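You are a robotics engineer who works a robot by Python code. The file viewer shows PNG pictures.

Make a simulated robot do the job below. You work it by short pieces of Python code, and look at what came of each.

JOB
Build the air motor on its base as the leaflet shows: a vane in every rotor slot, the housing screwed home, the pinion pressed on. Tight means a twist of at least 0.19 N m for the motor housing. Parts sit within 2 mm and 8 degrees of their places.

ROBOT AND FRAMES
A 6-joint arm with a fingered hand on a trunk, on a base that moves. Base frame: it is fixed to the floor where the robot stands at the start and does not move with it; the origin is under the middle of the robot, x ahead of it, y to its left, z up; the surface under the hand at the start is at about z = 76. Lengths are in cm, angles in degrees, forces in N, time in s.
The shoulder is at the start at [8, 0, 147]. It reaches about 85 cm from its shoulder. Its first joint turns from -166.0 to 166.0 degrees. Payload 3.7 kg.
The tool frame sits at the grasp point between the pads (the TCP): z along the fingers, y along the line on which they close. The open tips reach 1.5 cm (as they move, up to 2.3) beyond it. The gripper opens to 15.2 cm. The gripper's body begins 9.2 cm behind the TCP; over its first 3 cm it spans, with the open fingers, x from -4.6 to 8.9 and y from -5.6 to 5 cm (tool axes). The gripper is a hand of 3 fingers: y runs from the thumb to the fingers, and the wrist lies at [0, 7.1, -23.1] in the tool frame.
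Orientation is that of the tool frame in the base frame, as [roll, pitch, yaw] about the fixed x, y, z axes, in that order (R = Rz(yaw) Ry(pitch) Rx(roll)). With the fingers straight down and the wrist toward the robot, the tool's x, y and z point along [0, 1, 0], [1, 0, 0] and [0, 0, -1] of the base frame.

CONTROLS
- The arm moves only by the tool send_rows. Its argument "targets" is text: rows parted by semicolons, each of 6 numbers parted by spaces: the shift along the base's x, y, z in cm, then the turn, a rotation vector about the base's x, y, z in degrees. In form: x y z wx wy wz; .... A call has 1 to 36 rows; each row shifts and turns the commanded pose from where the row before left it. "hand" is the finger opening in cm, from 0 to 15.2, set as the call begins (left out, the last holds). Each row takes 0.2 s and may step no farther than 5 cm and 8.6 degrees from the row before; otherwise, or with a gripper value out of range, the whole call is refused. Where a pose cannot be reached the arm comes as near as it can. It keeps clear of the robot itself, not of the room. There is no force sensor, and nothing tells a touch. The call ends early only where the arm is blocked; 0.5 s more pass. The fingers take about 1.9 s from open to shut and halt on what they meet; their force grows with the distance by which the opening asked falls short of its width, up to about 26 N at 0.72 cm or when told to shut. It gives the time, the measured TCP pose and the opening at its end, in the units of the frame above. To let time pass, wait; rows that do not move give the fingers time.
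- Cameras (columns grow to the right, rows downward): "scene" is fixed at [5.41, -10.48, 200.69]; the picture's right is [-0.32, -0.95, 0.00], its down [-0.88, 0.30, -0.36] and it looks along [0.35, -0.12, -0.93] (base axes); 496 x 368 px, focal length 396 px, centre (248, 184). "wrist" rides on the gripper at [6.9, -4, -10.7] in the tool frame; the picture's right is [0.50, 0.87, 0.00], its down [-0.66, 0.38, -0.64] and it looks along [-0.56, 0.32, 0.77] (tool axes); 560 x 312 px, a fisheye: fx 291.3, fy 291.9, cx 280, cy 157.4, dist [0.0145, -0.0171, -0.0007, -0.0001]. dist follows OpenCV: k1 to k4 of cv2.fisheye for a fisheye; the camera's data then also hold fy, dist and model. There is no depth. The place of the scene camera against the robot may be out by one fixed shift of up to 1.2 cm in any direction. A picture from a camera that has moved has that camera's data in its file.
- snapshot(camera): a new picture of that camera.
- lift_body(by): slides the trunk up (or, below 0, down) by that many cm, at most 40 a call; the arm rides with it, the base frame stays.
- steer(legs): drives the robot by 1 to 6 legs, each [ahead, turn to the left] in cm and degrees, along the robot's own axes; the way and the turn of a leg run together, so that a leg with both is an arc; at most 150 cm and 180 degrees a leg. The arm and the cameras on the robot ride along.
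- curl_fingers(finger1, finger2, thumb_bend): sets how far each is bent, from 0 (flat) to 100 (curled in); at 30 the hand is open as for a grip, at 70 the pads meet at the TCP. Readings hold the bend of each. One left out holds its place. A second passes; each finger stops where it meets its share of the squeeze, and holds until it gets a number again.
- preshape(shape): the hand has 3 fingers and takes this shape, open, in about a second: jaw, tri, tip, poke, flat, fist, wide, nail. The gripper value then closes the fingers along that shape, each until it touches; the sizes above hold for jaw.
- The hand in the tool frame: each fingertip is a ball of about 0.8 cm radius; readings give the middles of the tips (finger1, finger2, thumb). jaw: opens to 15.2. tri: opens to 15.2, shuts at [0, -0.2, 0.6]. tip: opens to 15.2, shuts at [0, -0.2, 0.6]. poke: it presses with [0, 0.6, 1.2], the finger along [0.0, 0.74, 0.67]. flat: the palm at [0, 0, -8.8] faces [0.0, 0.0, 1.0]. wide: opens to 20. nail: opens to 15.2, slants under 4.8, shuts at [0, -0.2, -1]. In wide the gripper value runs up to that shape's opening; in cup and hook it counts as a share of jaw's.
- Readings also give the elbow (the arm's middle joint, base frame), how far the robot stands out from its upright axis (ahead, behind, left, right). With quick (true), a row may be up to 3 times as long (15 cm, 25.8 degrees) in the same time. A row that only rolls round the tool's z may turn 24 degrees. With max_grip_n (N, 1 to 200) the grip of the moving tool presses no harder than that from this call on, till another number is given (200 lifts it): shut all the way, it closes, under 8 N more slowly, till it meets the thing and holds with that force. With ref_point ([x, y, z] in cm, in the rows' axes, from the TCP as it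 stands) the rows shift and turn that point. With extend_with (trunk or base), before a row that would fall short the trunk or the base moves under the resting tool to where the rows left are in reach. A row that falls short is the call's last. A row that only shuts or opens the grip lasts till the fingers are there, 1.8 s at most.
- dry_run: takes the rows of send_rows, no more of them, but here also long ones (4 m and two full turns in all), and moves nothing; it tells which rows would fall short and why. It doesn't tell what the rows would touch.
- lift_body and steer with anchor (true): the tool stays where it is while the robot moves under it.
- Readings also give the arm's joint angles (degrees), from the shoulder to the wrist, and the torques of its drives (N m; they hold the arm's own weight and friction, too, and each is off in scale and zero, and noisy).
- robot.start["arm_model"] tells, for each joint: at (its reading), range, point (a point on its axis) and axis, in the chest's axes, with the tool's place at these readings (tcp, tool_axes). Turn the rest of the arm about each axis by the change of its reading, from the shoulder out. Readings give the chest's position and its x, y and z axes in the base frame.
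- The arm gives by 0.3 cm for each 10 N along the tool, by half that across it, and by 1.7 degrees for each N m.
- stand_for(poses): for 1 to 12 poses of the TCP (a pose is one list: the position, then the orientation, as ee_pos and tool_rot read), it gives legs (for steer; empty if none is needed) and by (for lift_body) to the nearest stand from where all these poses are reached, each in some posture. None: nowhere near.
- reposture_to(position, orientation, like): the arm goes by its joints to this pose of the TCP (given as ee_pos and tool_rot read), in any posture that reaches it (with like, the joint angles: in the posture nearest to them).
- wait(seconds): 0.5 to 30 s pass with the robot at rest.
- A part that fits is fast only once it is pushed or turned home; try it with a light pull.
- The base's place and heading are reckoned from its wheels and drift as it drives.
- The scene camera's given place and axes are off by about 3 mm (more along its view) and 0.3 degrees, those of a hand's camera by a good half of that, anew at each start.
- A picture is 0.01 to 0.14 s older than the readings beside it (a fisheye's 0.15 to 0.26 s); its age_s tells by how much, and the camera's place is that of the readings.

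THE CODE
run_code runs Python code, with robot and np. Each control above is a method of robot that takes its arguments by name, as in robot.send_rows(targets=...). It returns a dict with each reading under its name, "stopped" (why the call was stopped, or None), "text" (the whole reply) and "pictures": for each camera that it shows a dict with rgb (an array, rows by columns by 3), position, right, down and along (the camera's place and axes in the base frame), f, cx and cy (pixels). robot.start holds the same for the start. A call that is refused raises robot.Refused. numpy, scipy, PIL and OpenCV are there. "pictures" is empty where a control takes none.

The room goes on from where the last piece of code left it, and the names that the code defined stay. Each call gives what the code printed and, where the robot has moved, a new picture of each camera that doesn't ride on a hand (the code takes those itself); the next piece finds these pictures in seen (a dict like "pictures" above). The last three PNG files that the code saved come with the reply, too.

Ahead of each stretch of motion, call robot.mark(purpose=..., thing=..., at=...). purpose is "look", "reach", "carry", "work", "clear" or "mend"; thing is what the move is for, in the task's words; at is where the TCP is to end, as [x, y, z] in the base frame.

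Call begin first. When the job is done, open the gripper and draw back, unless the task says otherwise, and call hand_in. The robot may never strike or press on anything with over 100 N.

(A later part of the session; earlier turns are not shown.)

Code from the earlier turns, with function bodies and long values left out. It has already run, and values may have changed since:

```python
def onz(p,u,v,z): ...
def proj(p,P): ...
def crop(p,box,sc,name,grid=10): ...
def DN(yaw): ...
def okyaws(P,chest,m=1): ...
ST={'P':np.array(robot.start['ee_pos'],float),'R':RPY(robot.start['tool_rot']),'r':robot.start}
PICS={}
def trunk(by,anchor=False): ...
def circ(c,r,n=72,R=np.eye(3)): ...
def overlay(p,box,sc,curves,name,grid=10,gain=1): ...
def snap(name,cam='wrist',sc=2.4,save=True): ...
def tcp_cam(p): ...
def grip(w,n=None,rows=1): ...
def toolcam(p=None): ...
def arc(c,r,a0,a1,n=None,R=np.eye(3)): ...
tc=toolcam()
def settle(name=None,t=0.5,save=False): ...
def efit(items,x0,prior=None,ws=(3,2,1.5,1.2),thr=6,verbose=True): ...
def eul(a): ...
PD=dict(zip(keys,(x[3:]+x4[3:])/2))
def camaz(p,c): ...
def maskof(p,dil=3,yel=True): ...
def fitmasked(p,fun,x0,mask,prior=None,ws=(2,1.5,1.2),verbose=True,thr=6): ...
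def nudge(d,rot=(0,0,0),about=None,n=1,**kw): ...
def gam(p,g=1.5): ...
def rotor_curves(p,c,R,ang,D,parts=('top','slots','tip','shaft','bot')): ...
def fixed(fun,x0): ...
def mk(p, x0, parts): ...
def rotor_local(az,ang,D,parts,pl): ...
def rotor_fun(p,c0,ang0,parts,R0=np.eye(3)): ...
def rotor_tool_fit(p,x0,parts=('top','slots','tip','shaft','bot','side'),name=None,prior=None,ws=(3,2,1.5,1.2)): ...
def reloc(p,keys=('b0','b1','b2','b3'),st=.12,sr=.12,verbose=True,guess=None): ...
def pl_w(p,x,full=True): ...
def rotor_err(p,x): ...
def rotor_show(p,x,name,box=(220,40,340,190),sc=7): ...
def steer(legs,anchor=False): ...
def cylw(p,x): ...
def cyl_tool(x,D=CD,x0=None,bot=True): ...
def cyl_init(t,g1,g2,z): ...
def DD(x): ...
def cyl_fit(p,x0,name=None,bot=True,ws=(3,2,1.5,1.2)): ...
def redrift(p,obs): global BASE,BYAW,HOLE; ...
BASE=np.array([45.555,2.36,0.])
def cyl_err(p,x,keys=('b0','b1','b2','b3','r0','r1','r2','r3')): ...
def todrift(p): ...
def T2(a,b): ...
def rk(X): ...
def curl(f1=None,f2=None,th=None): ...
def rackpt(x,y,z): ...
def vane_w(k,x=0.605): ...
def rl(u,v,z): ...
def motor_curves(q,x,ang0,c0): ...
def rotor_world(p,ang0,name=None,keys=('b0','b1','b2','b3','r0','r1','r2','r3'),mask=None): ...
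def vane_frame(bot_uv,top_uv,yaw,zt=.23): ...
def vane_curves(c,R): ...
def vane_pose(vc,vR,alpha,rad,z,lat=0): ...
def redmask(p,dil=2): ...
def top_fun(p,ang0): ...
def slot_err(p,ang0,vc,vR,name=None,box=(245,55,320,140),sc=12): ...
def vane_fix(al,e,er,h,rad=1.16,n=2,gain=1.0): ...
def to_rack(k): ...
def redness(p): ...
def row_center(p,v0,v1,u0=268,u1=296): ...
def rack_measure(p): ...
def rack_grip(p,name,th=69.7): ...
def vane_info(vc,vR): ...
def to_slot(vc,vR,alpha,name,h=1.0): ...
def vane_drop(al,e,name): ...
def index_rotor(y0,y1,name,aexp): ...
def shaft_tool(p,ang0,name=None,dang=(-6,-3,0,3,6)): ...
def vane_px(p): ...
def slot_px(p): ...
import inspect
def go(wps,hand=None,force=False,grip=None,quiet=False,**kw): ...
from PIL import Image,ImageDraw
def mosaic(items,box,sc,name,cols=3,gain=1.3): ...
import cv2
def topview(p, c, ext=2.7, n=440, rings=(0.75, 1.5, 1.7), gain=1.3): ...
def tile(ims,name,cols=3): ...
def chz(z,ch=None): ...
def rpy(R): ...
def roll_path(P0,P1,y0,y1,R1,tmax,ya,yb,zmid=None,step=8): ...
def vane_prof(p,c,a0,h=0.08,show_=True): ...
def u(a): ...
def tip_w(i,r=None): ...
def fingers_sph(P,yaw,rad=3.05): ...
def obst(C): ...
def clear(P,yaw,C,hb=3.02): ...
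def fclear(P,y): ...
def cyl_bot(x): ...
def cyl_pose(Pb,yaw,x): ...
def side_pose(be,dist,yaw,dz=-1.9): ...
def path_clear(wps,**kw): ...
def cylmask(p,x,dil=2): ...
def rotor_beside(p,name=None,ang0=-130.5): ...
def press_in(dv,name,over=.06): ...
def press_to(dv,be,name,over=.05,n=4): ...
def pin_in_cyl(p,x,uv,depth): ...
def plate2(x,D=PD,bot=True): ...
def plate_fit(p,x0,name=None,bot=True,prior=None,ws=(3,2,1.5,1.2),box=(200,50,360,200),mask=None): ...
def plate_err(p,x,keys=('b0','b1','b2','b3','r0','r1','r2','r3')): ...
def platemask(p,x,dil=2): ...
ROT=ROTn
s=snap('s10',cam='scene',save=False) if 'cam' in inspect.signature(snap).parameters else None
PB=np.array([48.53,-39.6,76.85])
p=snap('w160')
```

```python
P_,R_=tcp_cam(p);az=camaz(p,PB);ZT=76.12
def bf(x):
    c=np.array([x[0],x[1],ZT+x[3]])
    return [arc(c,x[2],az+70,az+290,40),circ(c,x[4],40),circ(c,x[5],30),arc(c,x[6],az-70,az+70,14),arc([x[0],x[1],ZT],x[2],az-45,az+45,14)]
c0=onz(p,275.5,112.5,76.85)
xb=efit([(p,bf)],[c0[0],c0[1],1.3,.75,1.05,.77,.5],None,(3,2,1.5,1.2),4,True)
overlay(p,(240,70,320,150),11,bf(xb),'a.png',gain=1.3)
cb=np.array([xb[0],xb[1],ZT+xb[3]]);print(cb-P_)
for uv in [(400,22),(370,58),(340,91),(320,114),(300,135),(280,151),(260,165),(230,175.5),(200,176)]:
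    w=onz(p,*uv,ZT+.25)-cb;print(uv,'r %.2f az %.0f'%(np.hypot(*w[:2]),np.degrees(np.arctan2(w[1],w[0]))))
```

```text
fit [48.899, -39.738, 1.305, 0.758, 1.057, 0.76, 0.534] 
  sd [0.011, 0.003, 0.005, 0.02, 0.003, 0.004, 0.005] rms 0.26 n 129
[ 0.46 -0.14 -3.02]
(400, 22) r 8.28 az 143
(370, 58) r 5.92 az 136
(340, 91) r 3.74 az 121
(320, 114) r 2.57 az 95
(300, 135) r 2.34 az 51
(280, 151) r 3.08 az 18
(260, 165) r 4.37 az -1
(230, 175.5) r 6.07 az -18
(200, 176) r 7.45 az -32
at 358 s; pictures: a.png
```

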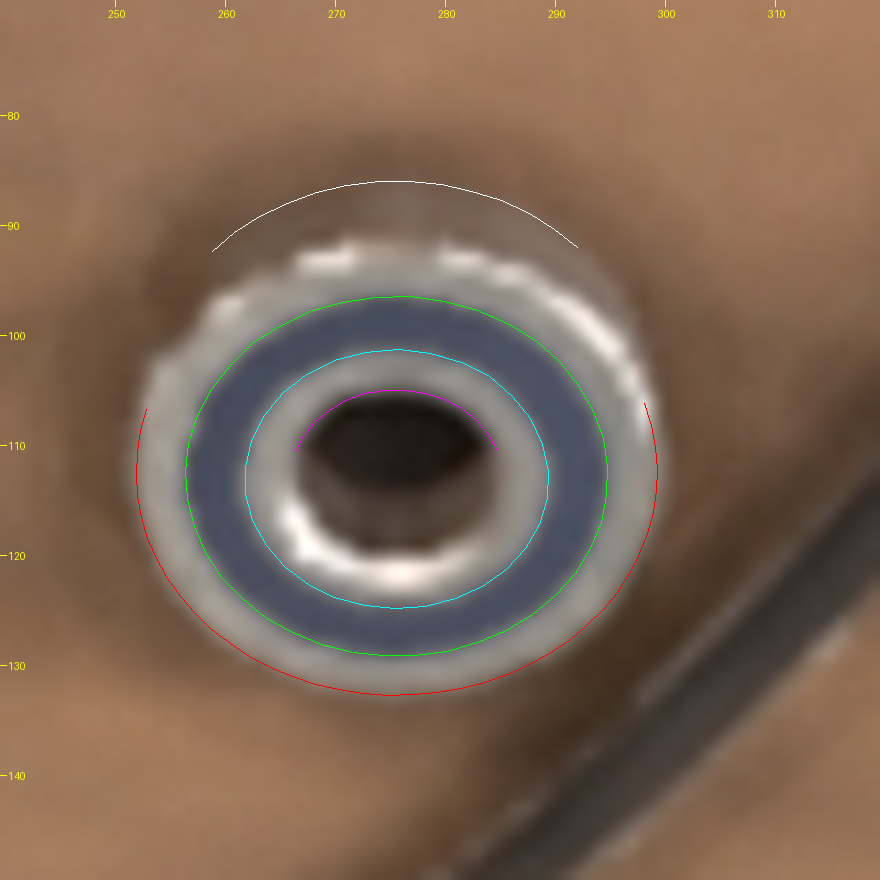

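```python
BD=dict(R=xb[2],t=xb[3],bo=xb[4],bi=xb[5],h=xb[6])
def bear_tool(x,bot=True,outer=True):
    Rt=eul([x[3],x[4],0]);c=np.array(x[:3])
    C=[circ([0,0,0],BD['bo'],44),circ([0,0,0],BD['bi'],34)]
    if outer: C.append(arc([0,0,0],BD['R'],40,260,40))
    return [k@Rt.T+c for k in C]
def bear_fit(p,x0,name=None,prior=(1,1,1,.5,.5),mask=None,ws=(3,2,1.5,1.2),outer=True):
    t=toolcam(p);m=maskof(p,2,False)
    if mask is not None: m=m|mask
    x,g=fitmasked(t,lambda x:bear_tool(x,outer=outer),x0,m,prior=list(prior),ws=ws,thr=4)
    if name: overlay(t,(230,80,330,190),9,g(x),name,gain=1.3)
    return x
tg=ST['P']+(cb-P_);print(tg)
go([((tg[0],tg[1],79.2),158),((tg[0],tg[1],78.2),156)],hand=3.3,vs=.6,quiet=True)
p=settle('w161');x=bear_fit(p,[0,0,1.2,0,0],'a.png',ws=(5,4,3,2,1.5,1.2));print(ST['R']@x[:3])
```

```text
[ 48.99 -39.74  76.98]
check True rows 5 margin 40.0 qend [  42.67   36.      0.     48.22  -39.42  -73.77 -100.62]
  cmd [ 48.99 -39.74  78.2 ] err [ 0.03 -0.18  0.02] rot err [ 0.5  -0.11 -0.  ]
t 359.8 pos [49.01, -39.91, 78.23] rot [179.5, -0.1, 156.0] w 3.27 stop None 
  q [42.9, 36.4, 0.0, 47.3, -39.0, -73.4, -100.7] tq [0.3, 14.49, 0.86, 5.06, -0.55, 0.17, 0.04] 
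  tips [[2.08, 1.18, -1.06], [-2.03, 1.25, -1.05], [0.09, -2.56, -0.99]] chest [8.04, -0.51, 132.93] [7.99, -0.46, 0.2]
  tcp by cam [ 48.82 -39.87  78.07]
fit [0.339, -0.136, 1.082, 0.05, -0.24] 
  sd [0.05, 0.029, 0.088, 0.766, 0.807] rms 0.53 n 78
[-0.37  0.01 -1.08]
at 360 s; pictures: scene, a.png
```

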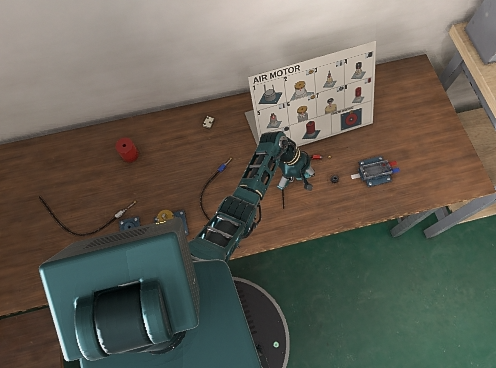

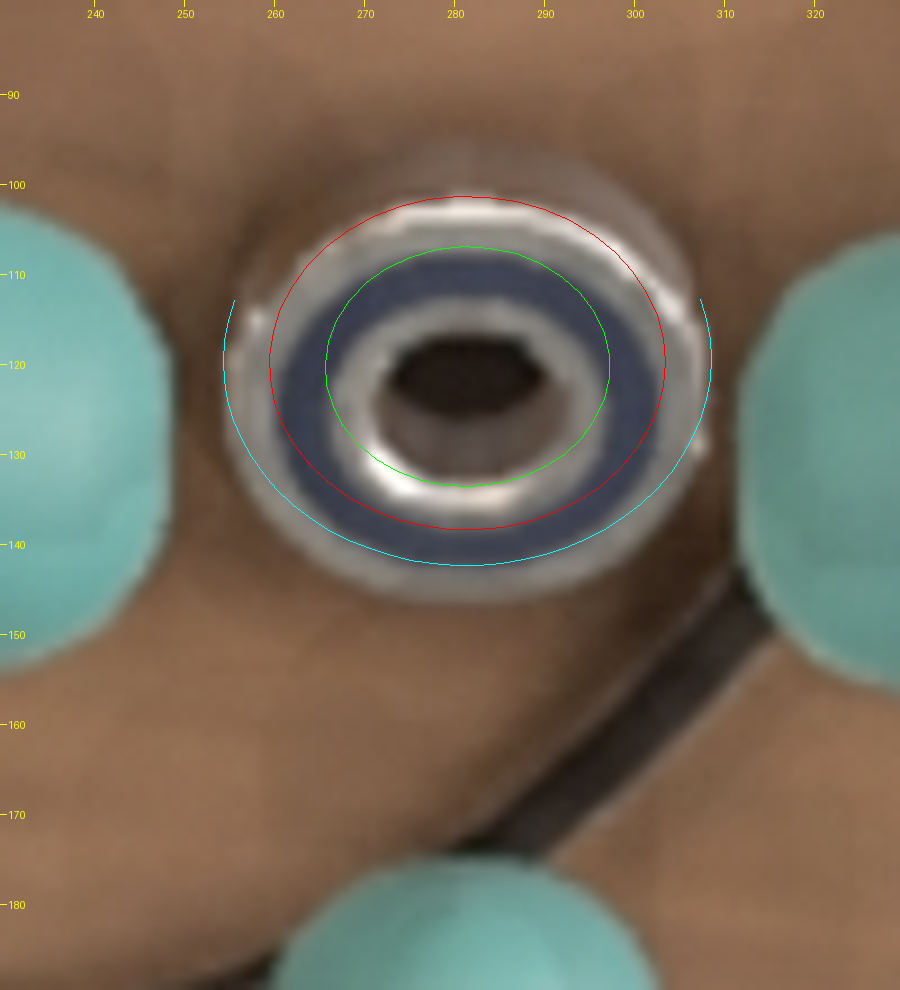

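```python
def bear_init(p,z):
    a=p['rgb'].astype(float);m=((a[...,2]-a[...,0])>8)&(a[...,2]>a[...,1]+4)&(a.sum(-1)<330)
    m[:85]=0;m[185:]=0;m[:,:245]=0;m[:,318:]=0
    yy,xx=np.nonzero(m);return onz(tc,(np.percentile(xx,2)+np.percentile(xx,98))/2,(np.percentile(yy,2)+np.percentile(yy,98))/2+.3,z)
x=bear_fit(p,[*bear_init(p,1.2),0,0],'a.png',ws=(2,1.5,1.2));print(ST['R']@x[:3])
q=PICS['w160'];x0=bear_fit(q,[*bear_init(q,3.0),0,0],ws=(2,1.5,1.2))
```

```text
fit [0.005, 0.057, 1.208, 0.455, 0.605] 
  sd [0.015, 0.009, 0.026, 0.294, 0.303] rms 0.24 n 116
[ 0.02  0.05 -1.21]
fit [-0.492, -0.018, 3.025, 0.204, 0.098] 
  sd [0.015, 0.008, 0.027, 0.299, 0.278] rms 0.24 n 118
at 360 s; pictures: a.png
```

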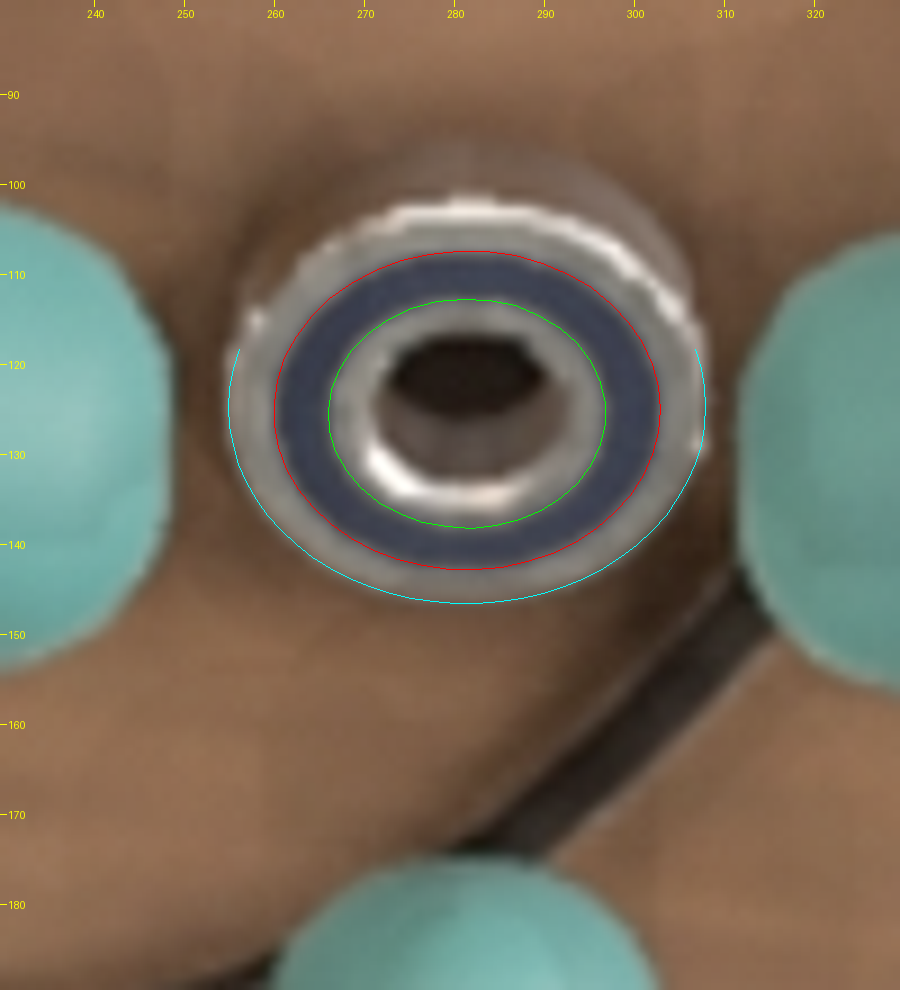

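```python
tq0=np.array(ST['r']['joint torques'])
go([((49.0,-39.7,76.8),156),((49.0,-39.7,76.15),156)],vs=.45,grip=10,quiet=True)
p=settle('w162');x=bear_fit(p,[*bear_init(p,-.8),0,0],'a.png',ws=(2,1.5,1.2));print(np.array(p['r']['joint torques'])-tq0)
```

```text
check True rows 6 margin 38.1 qend [ 42.63  37.8    0.    40.1  -40.8  -68.95 -96.29]
  cmd [ 49.   -39.7   76.15] err [-0.22 -0.08 -0.17] rot err [ 0.5  -0.11 -0.  ]
t 361.7 pos [48.78, -39.79, 76.0] rot [179.5, -0.1, 156.0] w 3.28 stop None 
  q [42.9, 38.0, 0.0, 39.6, -40.4, -68.6, -96.5] tq [0.14, 14.4, 0.73, 4.92, -0.55, 0.14, 0.08] 
  tips [[2.16, 1.23, -1.0], [-2.26, 1.27, -1.06], [0.09, -2.56, -0.99]] chest [8.04, -0.5, 132.93] [7.99, -0.46, 0.2]
  tcp by cam [ 48.8  -39.76  76.08]
fit [-0.133, 0.041, -0.896, 0.436, 0.401] 
  sd [0.015, 0.009, 0.021, 0.234, 0.248] rms 0.25 n 119
[-0.16 -0.09 -0.13 -0.14  0.   -0.03  0.04]
at 362 s; pictures: scene, a.png
```

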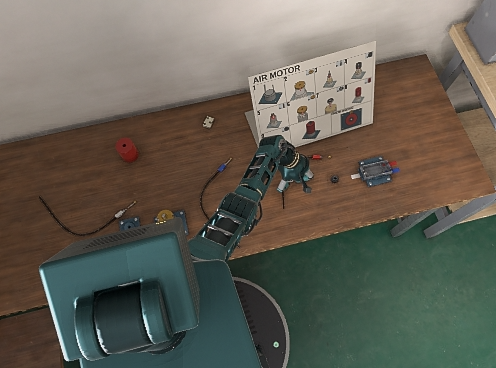

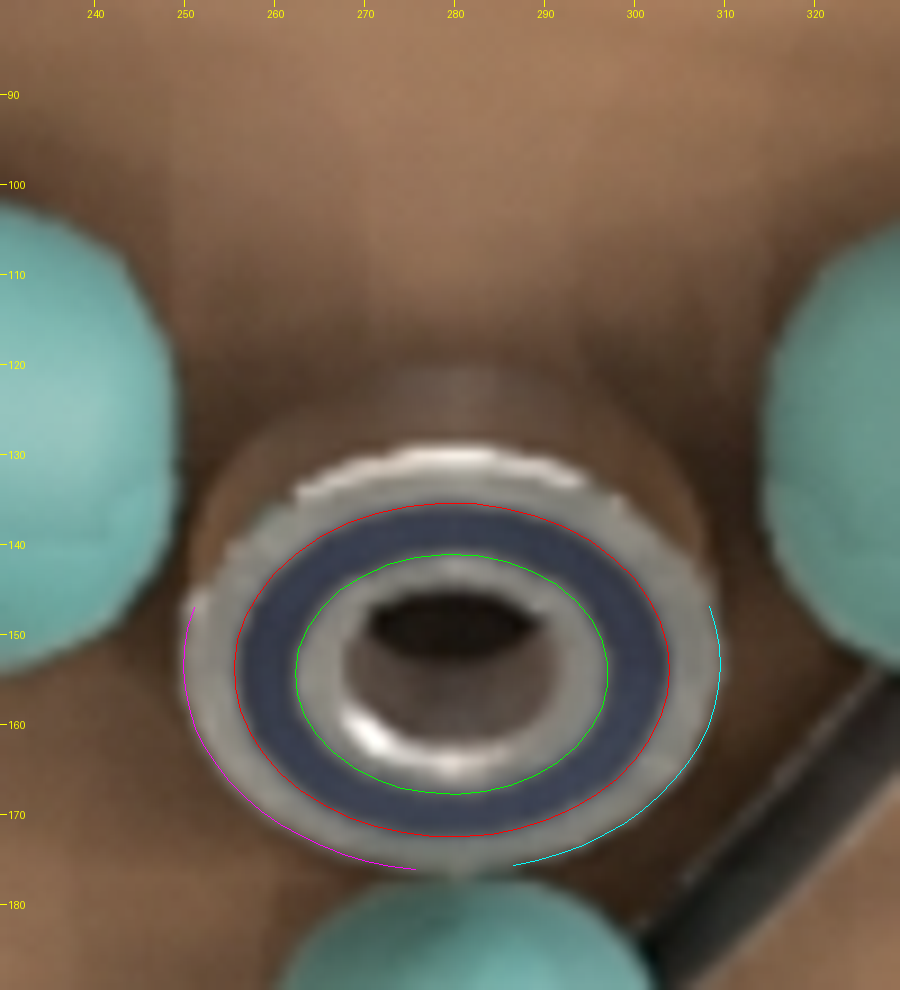

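```python
grip(0,10,rows=3)
robot.mark(purpose='carry',thing='bearing',at=[46.2,2.6,85.6])
nudge([0,0,1.6],n=4)
p=snap('w163',save=False);x=bear_fit(p,[*bear_init(p,-.85),0,0],'a.png',ws=(2,1.5,1.2),prior=(1,1,1,4,4))
```

```text
t 363.3 pos [48.79, -39.78, 76.03] rot [179.6, -0.1, 156.0] w 2.23 stop None 
  q [42.9, 38.0, 0.0, 39.6, -40.4, -68.6, -96.5] tq [0.53, 14.46, 0.91, 4.48, -0.52, 0.06, 0.05] 
  tips [[1.6, 0.92, -1.09], [-1.56, 0.98, -1.17], [0.08, -1.81, -1.12]] chest [8.03, -0.49, 132.93] [7.99, -0.46, 0.2]
check True rows 4 margin 39.8 qend [ 42.64  36.28   0.    46.66 -39.67 -72.8  -99.74]
t 364.5 pos [48.97, -39.7, 77.72] rot [179.5, -0.1, 156.0] w 2.18 stop None 
  q [42.7, 36.5, 0.0, 46.1, -39.3, -72.6, -99.7] tq [0.0, 14.81, 0.97, 4.73, -0.56, 0.14, 0.08] 
  tips [[1.6, 0.92, -1.09], [-1.56, 0.98, -1.17], [0.08, -1.81, -1.12]] chest [8.04, -0.51, 132.93] [7.99, -0.46, 0.2]
  cmd [ 49.   -39.7   77.75] err [-0.03  0.   -0.03] rot err [ 0.5  -0.11 -0.  ]
fit [-0.039, 0.057, -0.714, -0.798, -0.209] 
  sd [0.035, 0.021, 0.049, 0.426, 0.564] rms 0.24 n 65
at 365 s; pictures: scene, a.png
```

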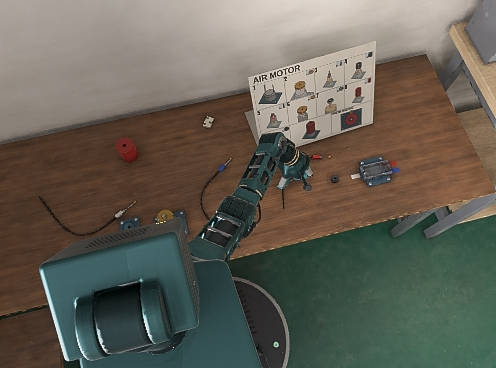

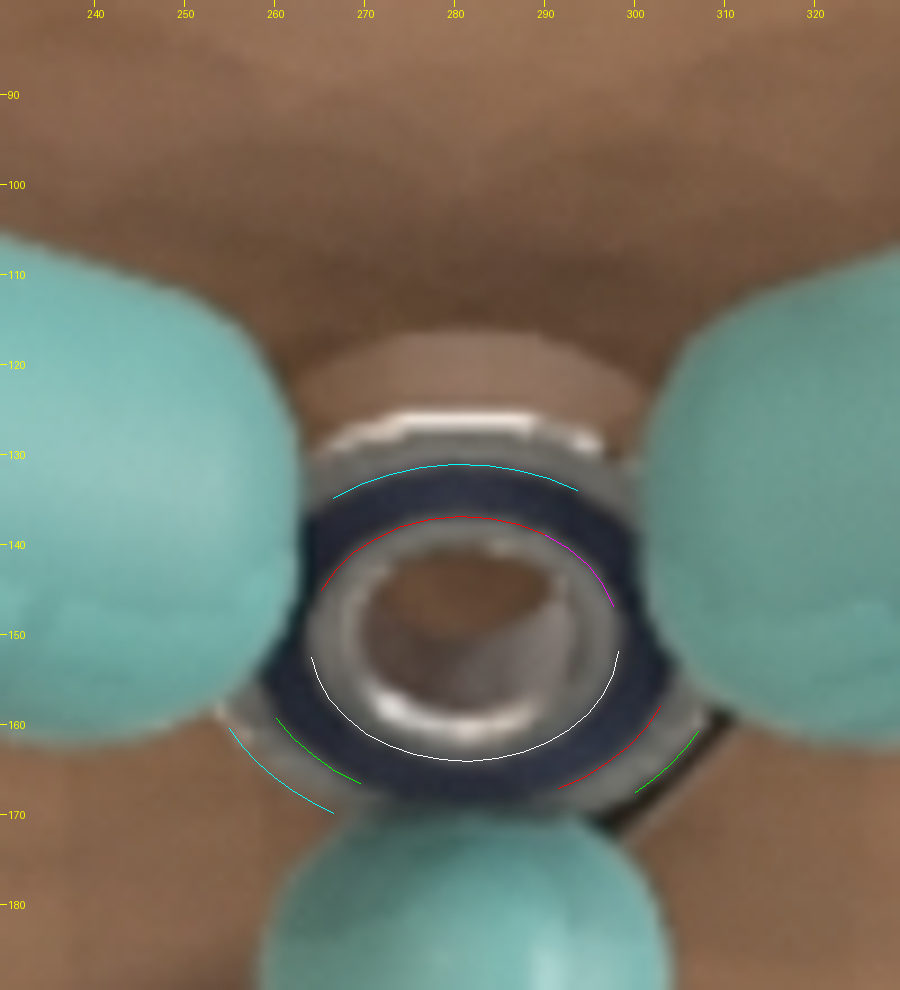

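```python
XB=x.copy();yw=232;Pt=np.array([46.24,2.62,89.0])-DN(yw)@np.r_[XB[:2],0]
go([((48.8,-38,82),160),((47.6,-22,89),192),((46.5,-3,90.3),227),(Pt+[0,0,.9],yw),(Pt,yw)],vs=3.5,quiet=True)
p=settle('w164');x=bear_fit(p,[*bear_init(p,-.7),0,0],'a.png',ws=(2,1.5,1.2),prior=(1,1,1,4,4))
crop(gam(p,1.3),(200,20,360,200),6,'b.png')
```

```text
check True rows 15 margin 13.2 qend [ -16.49   -0.99    0.    128.88  -32.21 -100.22 -139.13]
  cmd [46.26  2.55 89.  ] err [-0.03 -0.16 -0.15] rot err [ 0.17  0.38 -0.  ]
t 368.5 pos [46.24, 2.42, 88.87] rot [179.6, 0.0, -128.1] w 2.16 stop None 
  q [-16.2, -1.0, 0.0, 128.5, -31.8, -100.1, -139.1] tq [0.49, 6.12, 0.66, 4.68, -0.4, 0.54, 0.07] 
  tips [[1.6, 0.92, -1.09], [-1.56, 0.98, -1.17], [-0.03, -1.93, -1.11]] chest [8.04, -0.49, 132.93] [7.99, -0.46, 0.2]
  tcp by cam [46.02  2.51 88.92]
fit [-0.693, 0.004, -0.657, 1.318, 0.178] 
  sd [0.112, 0.068, 0.139, 1.644, 2.187] rms 0.49 n 36
at 368 s; pictures: scene, a.png, b.png
```

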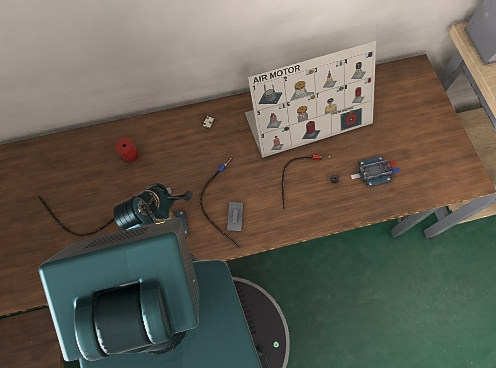

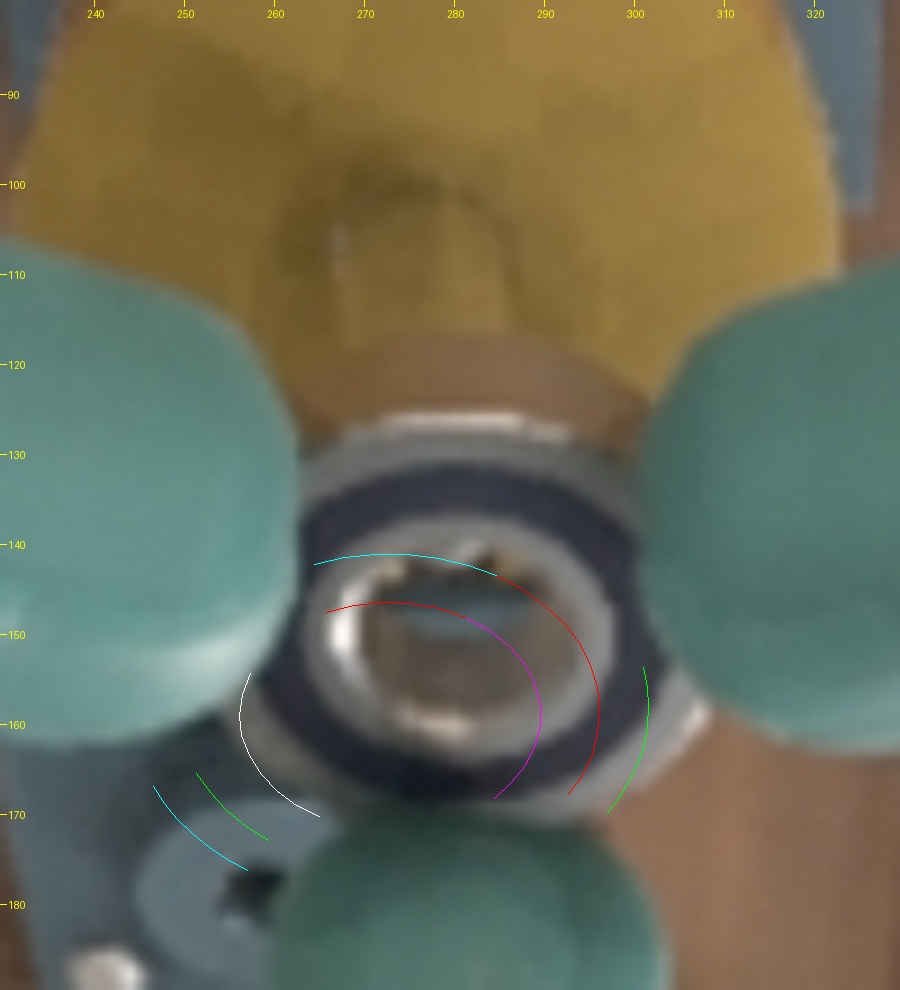

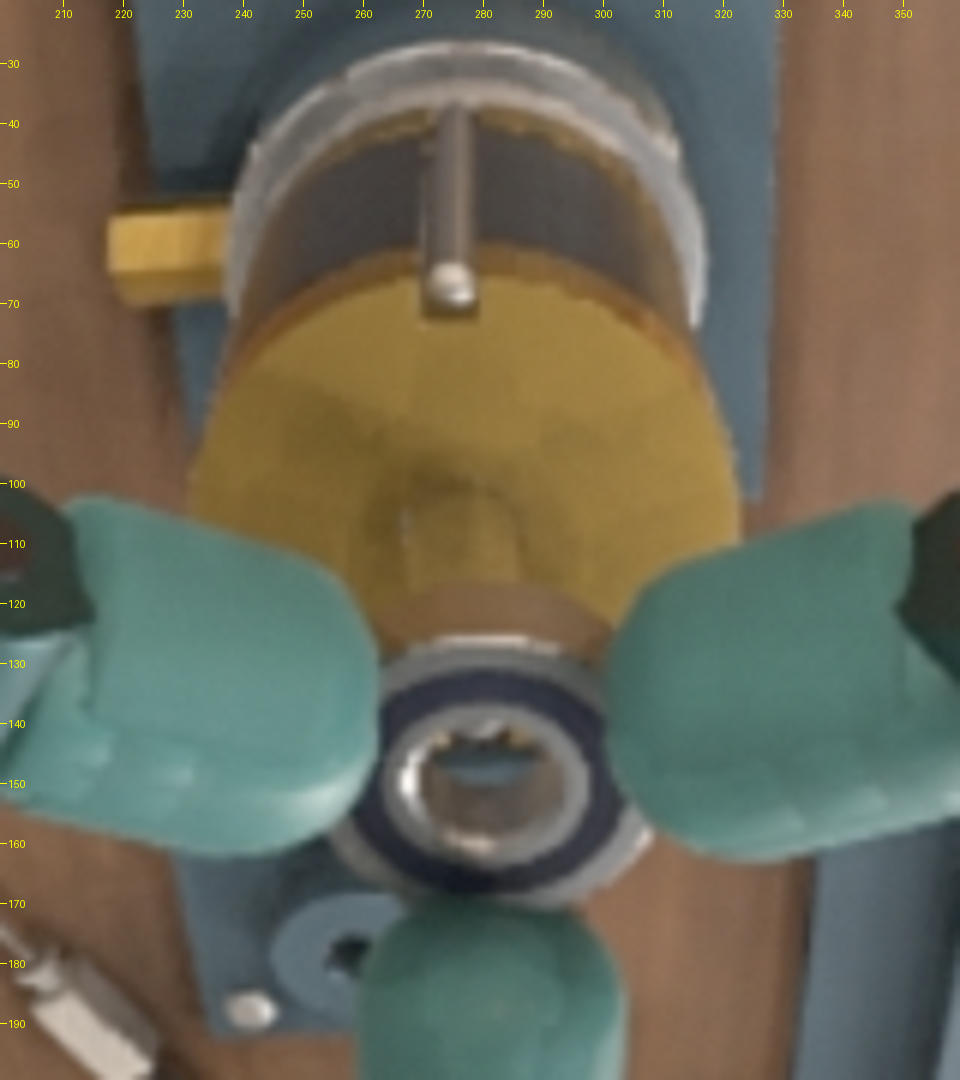

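```python
def bearmask(p,x,dil=2):
    Ro=eul([x[3],x[4],0]);t=toolcam(p);b=np.array(x[:3])+Ro@[0,0,BD['t']]
    uv=np.vstack([proj(t,circ(x[:3],BD['R'],R=Ro)),proj(t,circ(b,BD['R'],R=Ro))])
    m=np.zeros(p['rgb'].shape[:2],np.uint8);cv2.fillConvexPoly(m,cv2.convexHull(np.round(uv).astype(np.int32)),1)
    return cv2.dilate(m,np.ones((2*dil+1,2*dil+1),np.uint8))>0
def bear_err(p,x,name=None):
    q=reloc(p,('b0','b1','b2','b3','r0','r1','r2','r3'));P,R=tcp_cam(q);Ro=R@eul([x[3],x[4],0]);top=P+R@x[:3];bot=top+Ro[:,2]*BD['t']
    az=camaz(q,ROT)
    def f(y):
        c=np.array(y);return [arc(c,PD['R'],az+10,az+110,25),arc(c,PD['R'],az-110,az-10,25),arc(c-[0,0,PD['t']],PD['R'],az+10,az+45,10),arc(c-[0,0,PD['t']],PD['R'],az-45,az-10,10)]
    y,g=fitmasked(q,f,[BASE[0],BASE[1],85.7],maskof(p,2,False)|bearmask(p,x),prior=[.3,.3,.04],ws=(2.5,2,1.5,1.2),thr=4)
    print('bearing top',top-BASE,'bottom',bot-BASE,'axis',Ro[:,2],'plate',y-BASE)
    if name: overlay(q,(220,45,340,185),7,g(y),name,gain=1.3)
    return bot-BASE,y-BASE
x=bear_fit(p,XB,'a.png',ws=(2,1.5,1.2),prior=(1,1,1,4,4));bot,y=bear_err(p,x,'b.png')
```

```text
fit [-0.069, 0.046, -0.677, -1.869, -0.246] 
  sd [0.023, 0.014, 0.033, 0.332, 0.417] rms 0.21 n 74
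reloc ['r0'] [ 0.06 -0.06 -0.04 -0.04 -0.02 -0.03] res px [-0.03 -0.03]
fit [46.257, 2.523, 85.808] 
  sd [0.006, 0.021, 0.058] rms 0.38 n 57
bearing top [-0.07 -0.05 89.55] bottom [-0.1  -0.03 88.79] axis [-0.03  0.03 -1.  ] plate [ 0.09 -0.04 85.81]
at 368 s; pictures: a.png, b.png
```

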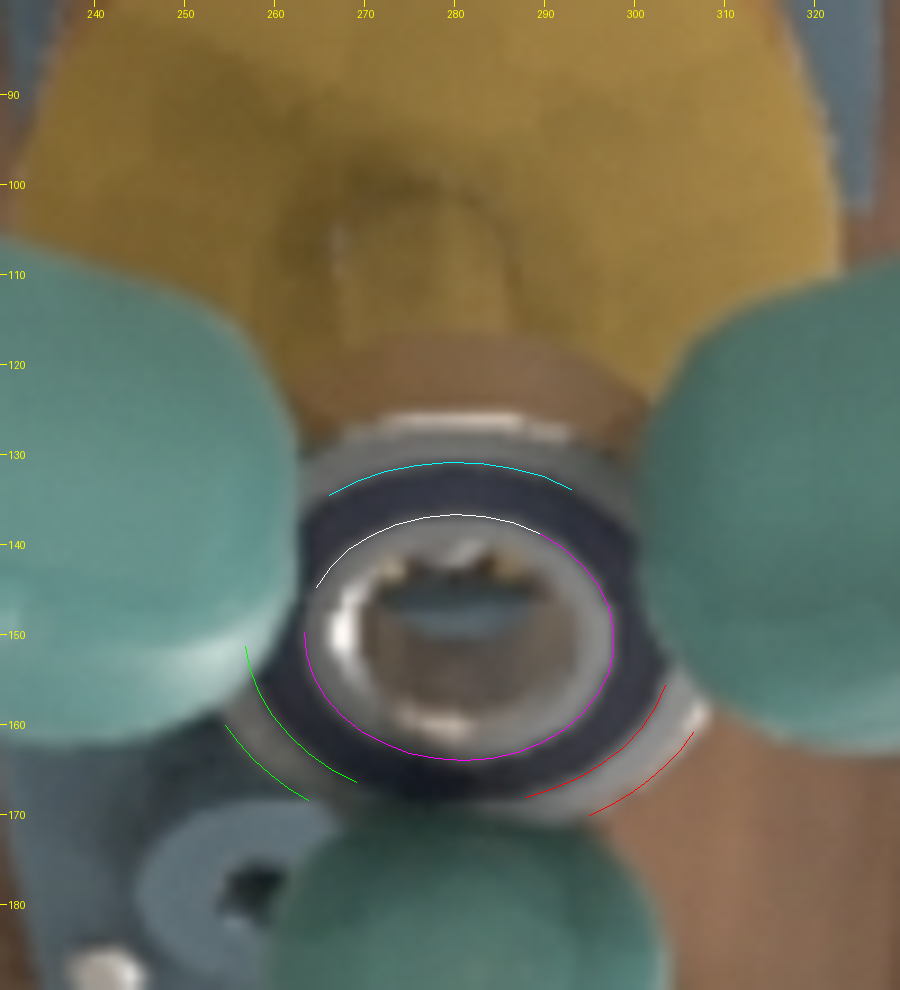

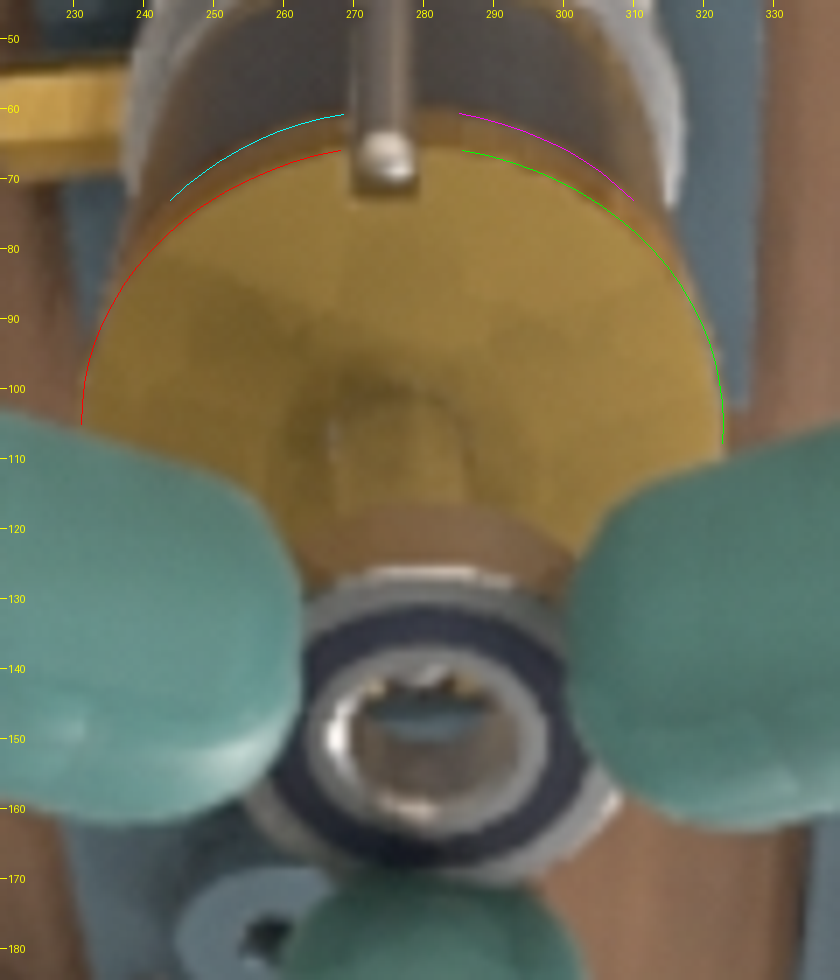

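```python
nudge([.19,0,-.25],rot=(-1.2,-1.4,0),about=x[:3]+[0,0,.76],n=2,quiet=True)
p=settle('w165');x=bear_fit(p,x,'a.png',ws=(2,1.5,1.2),prior=(1,1,1,4,4));bot,y=bear_err(p,x)
```

```text
check True rows 2 margin 15.7 qend [ -17.73   -1.78    0.    128.55  -34.01  -98.48 -137.94]
  cmd [46.45  2.56 88.75] err [-0.07 -0.04 -0.12] rot err [-0.1   0.39 -0.1 ]
t 369.9 pos [46.36, 2.52, 88.63] rot [-178.4, -0.4, -128.1] w 2.16 stop None 
  q [-17.7, -1.8, 0.0, 128.2, -33.9, -98.5, -137.8] tq [0.09, 5.55, 0.72, 4.84, -0.41, 0.52, 0.05] 
  tips [[1.6, 0.92, -1.09], [-1.56, 0.98, -1.17], [-0.03, -1.93, -1.11]] chest [8.03, -0.48, 132.93] [7.99, -0.46, 0.2]
  tcp by cam [46.23  2.47 88.5 ]
fit [-0.061, 0.041, -0.691, -1.726, 0.479] 
  sd [0.023, 0.014, 0.033, 0.309, 0.411] rms 0.20 n 76
reloc ['b1', 'r0'] [ 0.01  0.01  0.08  0.03 -0.01  0.05] res px [-0.05 -0.02  0.06  0.05]
fit [46.224, 2.546, 85.805] 
  sd [0.009, 0.029, 0.083] rms 0.39 n 53
bearing top [ 0.06  0.   89.27] bottom [ 0.05 -0.   88.52] axis [-0.01 -0.01 -1.  ] plate [ 0.06 -0.02 85.81]
at 370 s; pictures: scene, a.png
```

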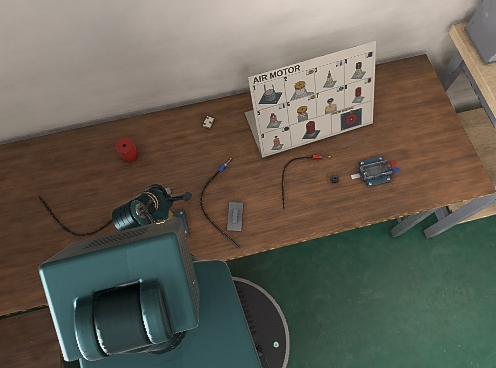

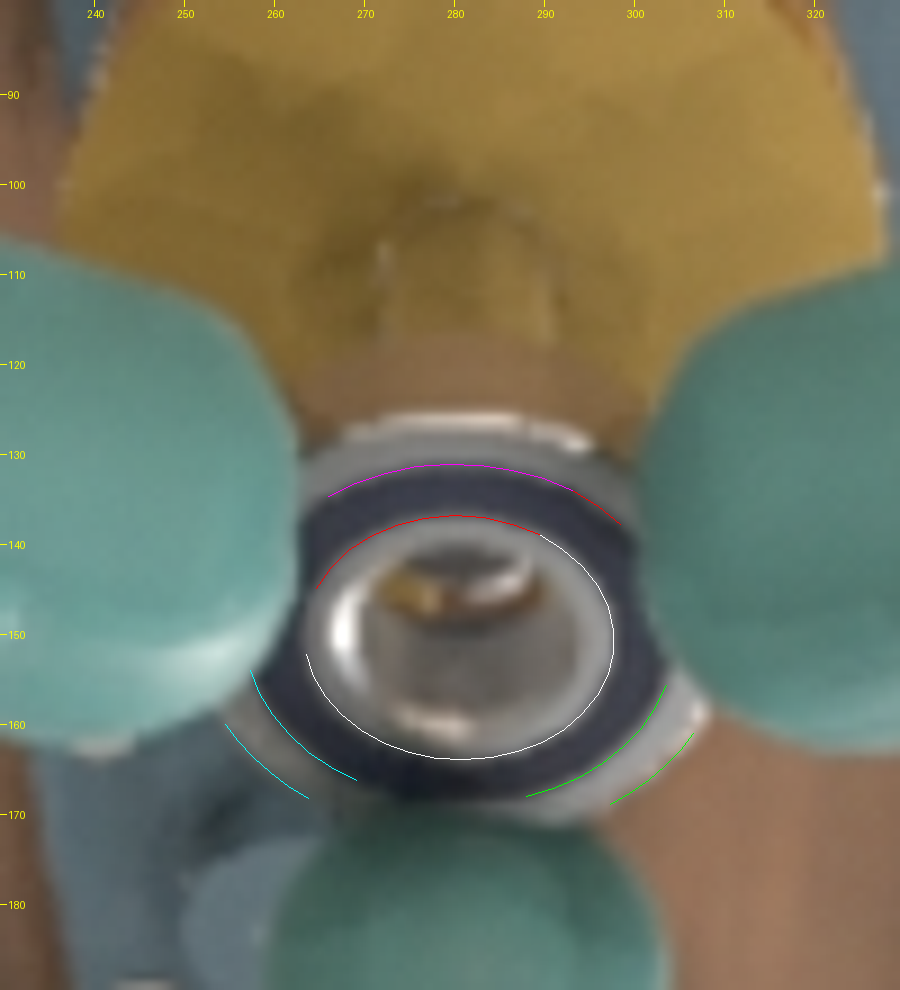

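```python
tq0=np.array(ST['r']['joint torques'])
go([(ST['P']+[0,0,-1.25],ST['R'])],vs=.26,ease=False)
p=snap('w166',save=False);x=bear_fit(p,x,'a.png',ws=(2,1.5,1.2),prior=(1,1,1,4,4));bot,y=bear_err(p,x);print(np.array(p['r']['joint torques'])-tq0)
```

```text
check True rows 5 margin 17.0 qend [ -17.7    -2.83    0.    126.63  -33.78  -96.   -136.29]
t 371.4 pos [46.32, 2.67, 87.38] rot [-178.4, -0.4, -128.1] w 2.12 stop None 
  q [-17.7, -2.7, 0.0, 126.3, -33.7, -96.1, -136.3] tq [0.3, 5.32, 0.92, 5.13, -0.44, 0.59, 0.06] 
  tips [[1.6, 0.92, -1.09], [-1.56, 0.98, -1.17], [-0.03, -1.75, -1.03]] chest [8.03, -0.48, 132.93] [7.99, -0.46, 0.2]
  cmd [46.45  2.56 87.5 ] err [-0.13  0.11 -0.12] rot err [-0.1   0.39 -0.1 ]
fit [-0.068, 0.052, -0.662, -1.879, -0.238] 
  sd [0.031, 0.019, 0.044, 0.415, 0.502] rms 0.26 n 80
reloc ['b1', 'r0', 'r1'] [-0.06 -0.12 -0.05 -0.02  0.02 -0.02] res px [ 0.04  0.01  0.06  0.3  -0.09 -0.51]
fit [46.231, 2.561, 85.725] 
  sd [0.01, 0.027, 0.068] rms 0.42 n 48
bearing top [ 0.08 -0.02 88.08] bottom [ 0.08 -0.02 87.32] axis [-0.  0. -1.] plate [ 0.06 -0.01 85.73]
[ 0.21 -0.23  0.2   0.29 -0.03  0.07  0.01]
at 371 s; pictures: scene, a.png
```

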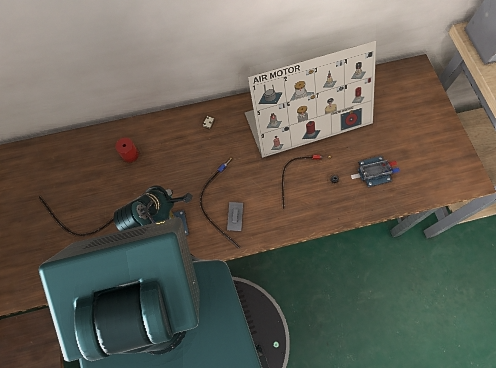

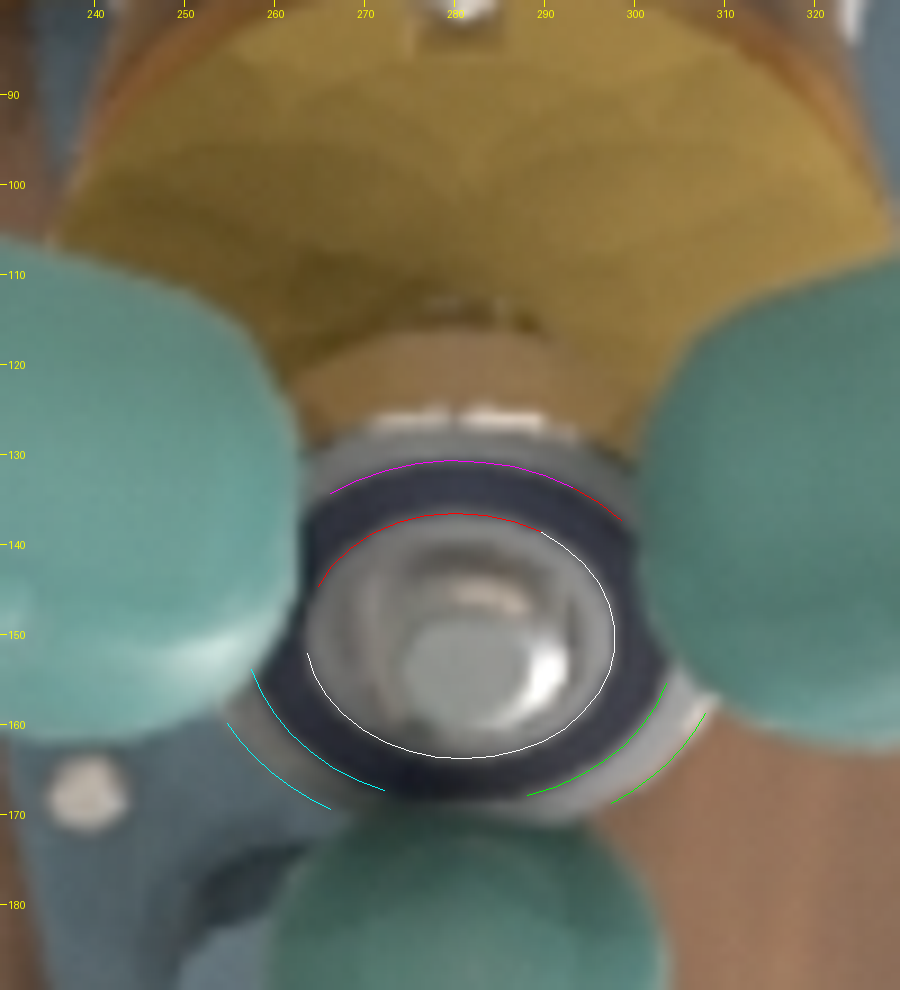

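```python
go([(ST['P']+[0,0,-1.65],ST['R'])],vs=.4)
p=snap('w167',save=False);x=bear_fit(p,x,ws=(2,1.5,1.2),prior=(1,1,1,4,4));bot,y=bear_err(p,x);print(np.array(p['r']['joint torques'])-tq0)
if bot[2]-y[2]<.3:
    robot.mark(purpose='clear',thing='bearing',at=[46.3,2.6,91])
    grip(4.2,rows=2)
    p=snap('w168',save=False);x=bear_fit(p,x,'a.png',ws=(2,1.5,1.2),prior=(1,1,1,2,2));bot,y=bear_err(p,x);crop(gam(p,1.3),(200,40,360,220),5,'b.png')
```

```text
check True rows 6 margin 19.3 qend [ -17.7    -4.05    0.    124.    -33.62  -92.8  -134.15]
t 373.1 pos [46.4, 2.57, 85.83] rot [-178.3, -0.3, -128.1] w 2.18 stop None 
  q [-17.7, -3.8, 0.0, 123.7, -33.6, -93.0, -134.2] tq [0.32, 4.58, 0.79, 4.51, -0.3, 0.47, 0.12] 
  tips [[1.6, 0.92, -1.09], [-1.56, 0.98, -1.17], [-0.03, -1.75, -1.03]] chest [7.99, -0.49, 132.93] [7.99, -0.46, 0.2]
  cmd [46.45  2.56 85.85] err [-0.05  0.01 -0.02] rot err [-0.08  0.25 -0.1 ]
fit [0.019, 0.005, -0.799, -1.046, 2.079] 
  sd [0.043, 0.027, 0.063, 0.533, 0.64] rms 0.36 n 79
reloc ['b1', 'b3', 'r0', 'r1'] [-0.06 -0.15 -0.11  0.04  0.01 -0.11] res px [ 0.29 -0.62 -0.28  0.16 -0.1   0.23  0.07 -0.06]
fit [46.217, 2.583, 85.705] 
  sd [0.006, 0.016, 0.036] rms 0.29 n 41
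bearing top [ 0.11 -0.04 86.61] bottom [ 0.1  -0.07 85.85] axis [-0.02 -0.04 -1.  ] plate [ 0.05  0.02 85.7 ]
[ 0.23 -0.97  0.07 -0.33  0.11 -0.05  0.07]
t 374.6 pos [46.35, 2.5, 85.74] rot [-178.4, -0.4, -128.1] w 4.04 stop None 
  q [-17.7, -3.9, 0.0, 123.5, -33.5, -92.8, -134.0] tq [0.23, 5.57, 0.69, 5.08, -0.43, 0.5, 0.05] 
  tips [[2.51, 1.57, -0.96], [-2.49, 1.42, -1.05], [0.04, -2.87, -1.01]] chest [8.03, -0.49, 132.93] [7.99, -0.46, 0.2]
fit [0.001, 0.045, -0.9, -1.361, 1.236] 
  sd [0.023, 0.014, 0.033, 0.439, 0.451] rms 0.37 n 118
reloc ['b1', 'b3', 'r0', 'r1'] [-0.08 -0.15 -0.2   0.03  0.02 -0.06] res px [ 0.34 -0.48 -0.28  0.17  0.1   0.31 -0.12 -0.11]
fit [46.206, 2.562, 85.701] 
  sd [0.008, 0.016, 0.032] rms 0.43 n 47
bearing top [ 0.09 -0.01 86.53] bottom [ 0.08 -0.03 85.77] axis [-0.01 -0.02 -1.  ] plate [ 0.04 -0.   85.7 ]
at 375 s; pictures: scene, a.png, b.png
```

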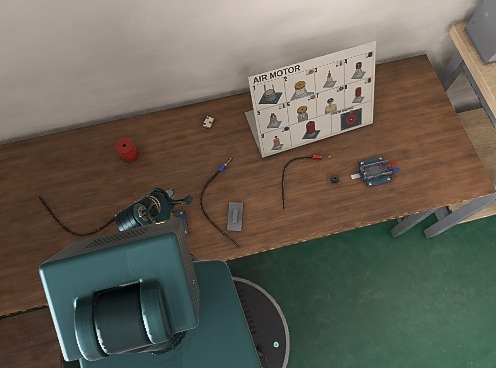

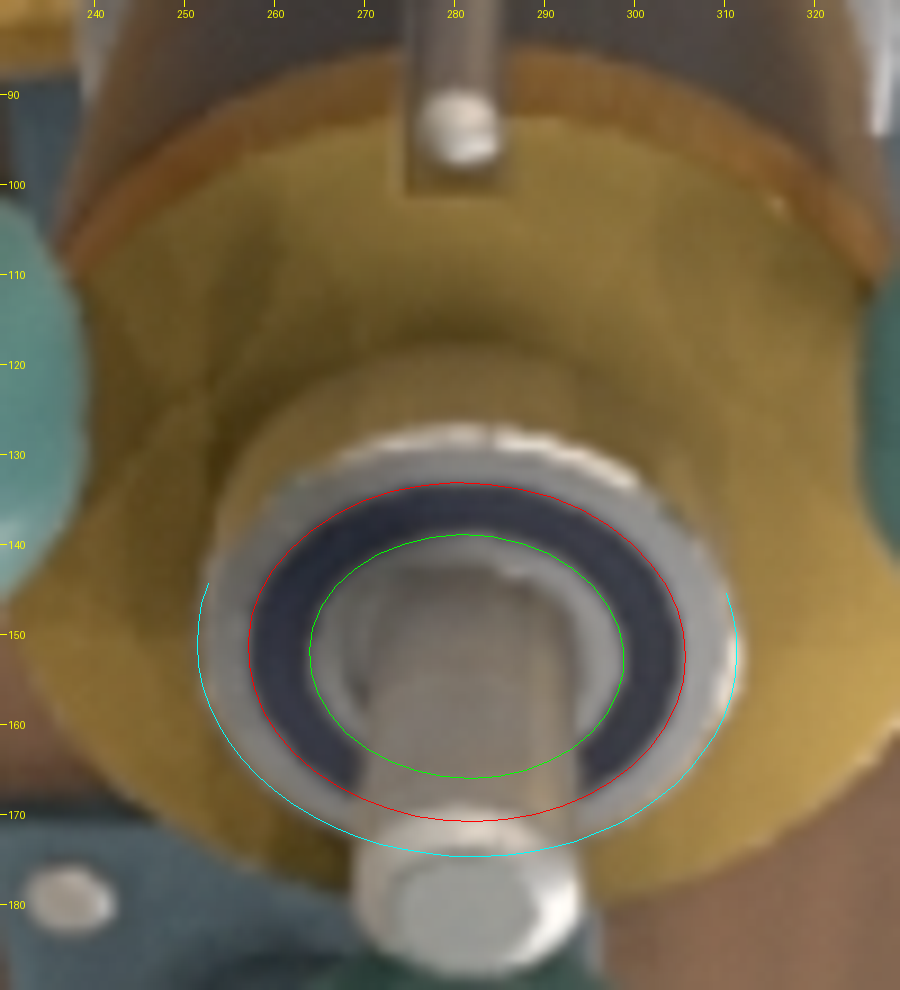

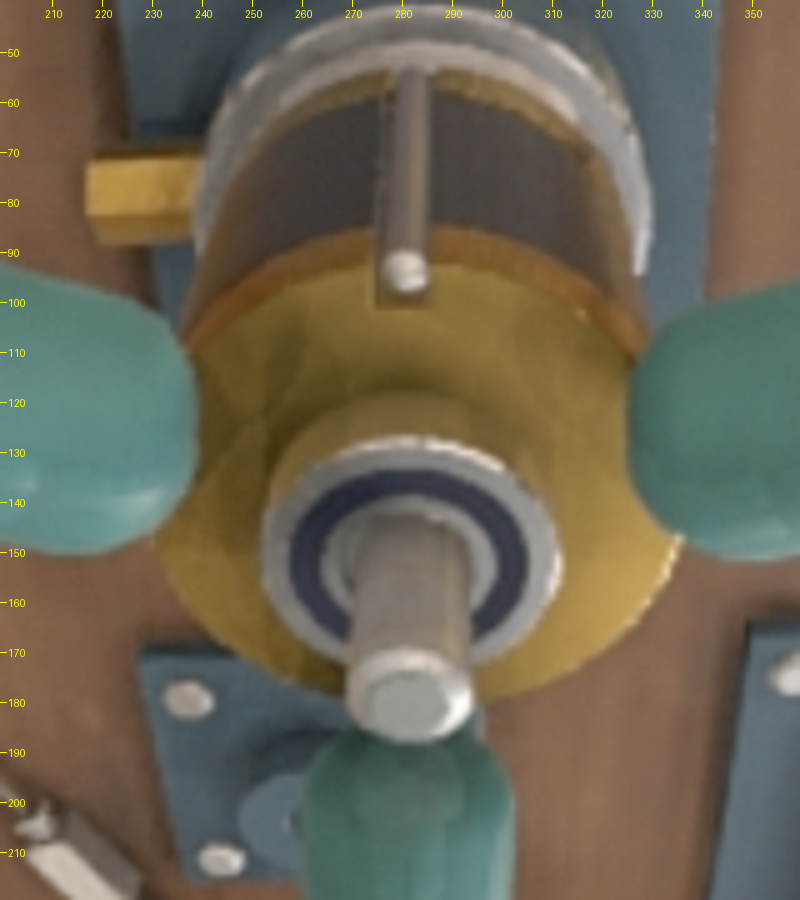

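```python
s=seen['scene'];crop(s,(105,125,150,175),18,'a.png',grid=5)
crop(gam(PICS['w3'],1.1),(0,145,70,235),10,'b.png',grid=10)
q=PICS['w148'];crop(gam(q,1.2),(215,10,345,110),8,'c.png',grid=10)
for z in (120,126,133):
    print(z,[(h,okyaws(np.array([75.5,9.4,h]),chz(z),m=3)) for h in (78,80,85,91)])
print([(h,okyaws(np.array([46.2,2.6,h]),chz(148),m=3)) for h in (80,81,82,83,84,91)])
```

```text
120 [(78, [(-70, -20), (220, 270)]), (80, [(-70, -10), (210, 270)]), (85, [(-70, 0), (200, 260)]), (91, [(-60, 0), (200, 260)])]
126 [(78, [(-70, -40), (240, 270)]), (80, [(-70, -30), (230, 270)]), (85, [(-70, -20), (220, 270)]), (91, [(-70, 0), (200, 260)])]
133 [(78, '-'), (80, '-'), (85, [(-70, -40), (240, 270)]), (91, [(-70, -20), (220, 270)])]
[(80, [(-70, 270)]), (81, [(-70, 270)]), (82, [(-70, 270)]), (83, [(-70, 60), (130, 270)]), (84, [(-70, 50), (140, 260)]), (91, [(-70, 10), (180, 260)])]
at 375 s; pictures: a.png, b.png, c.png
```

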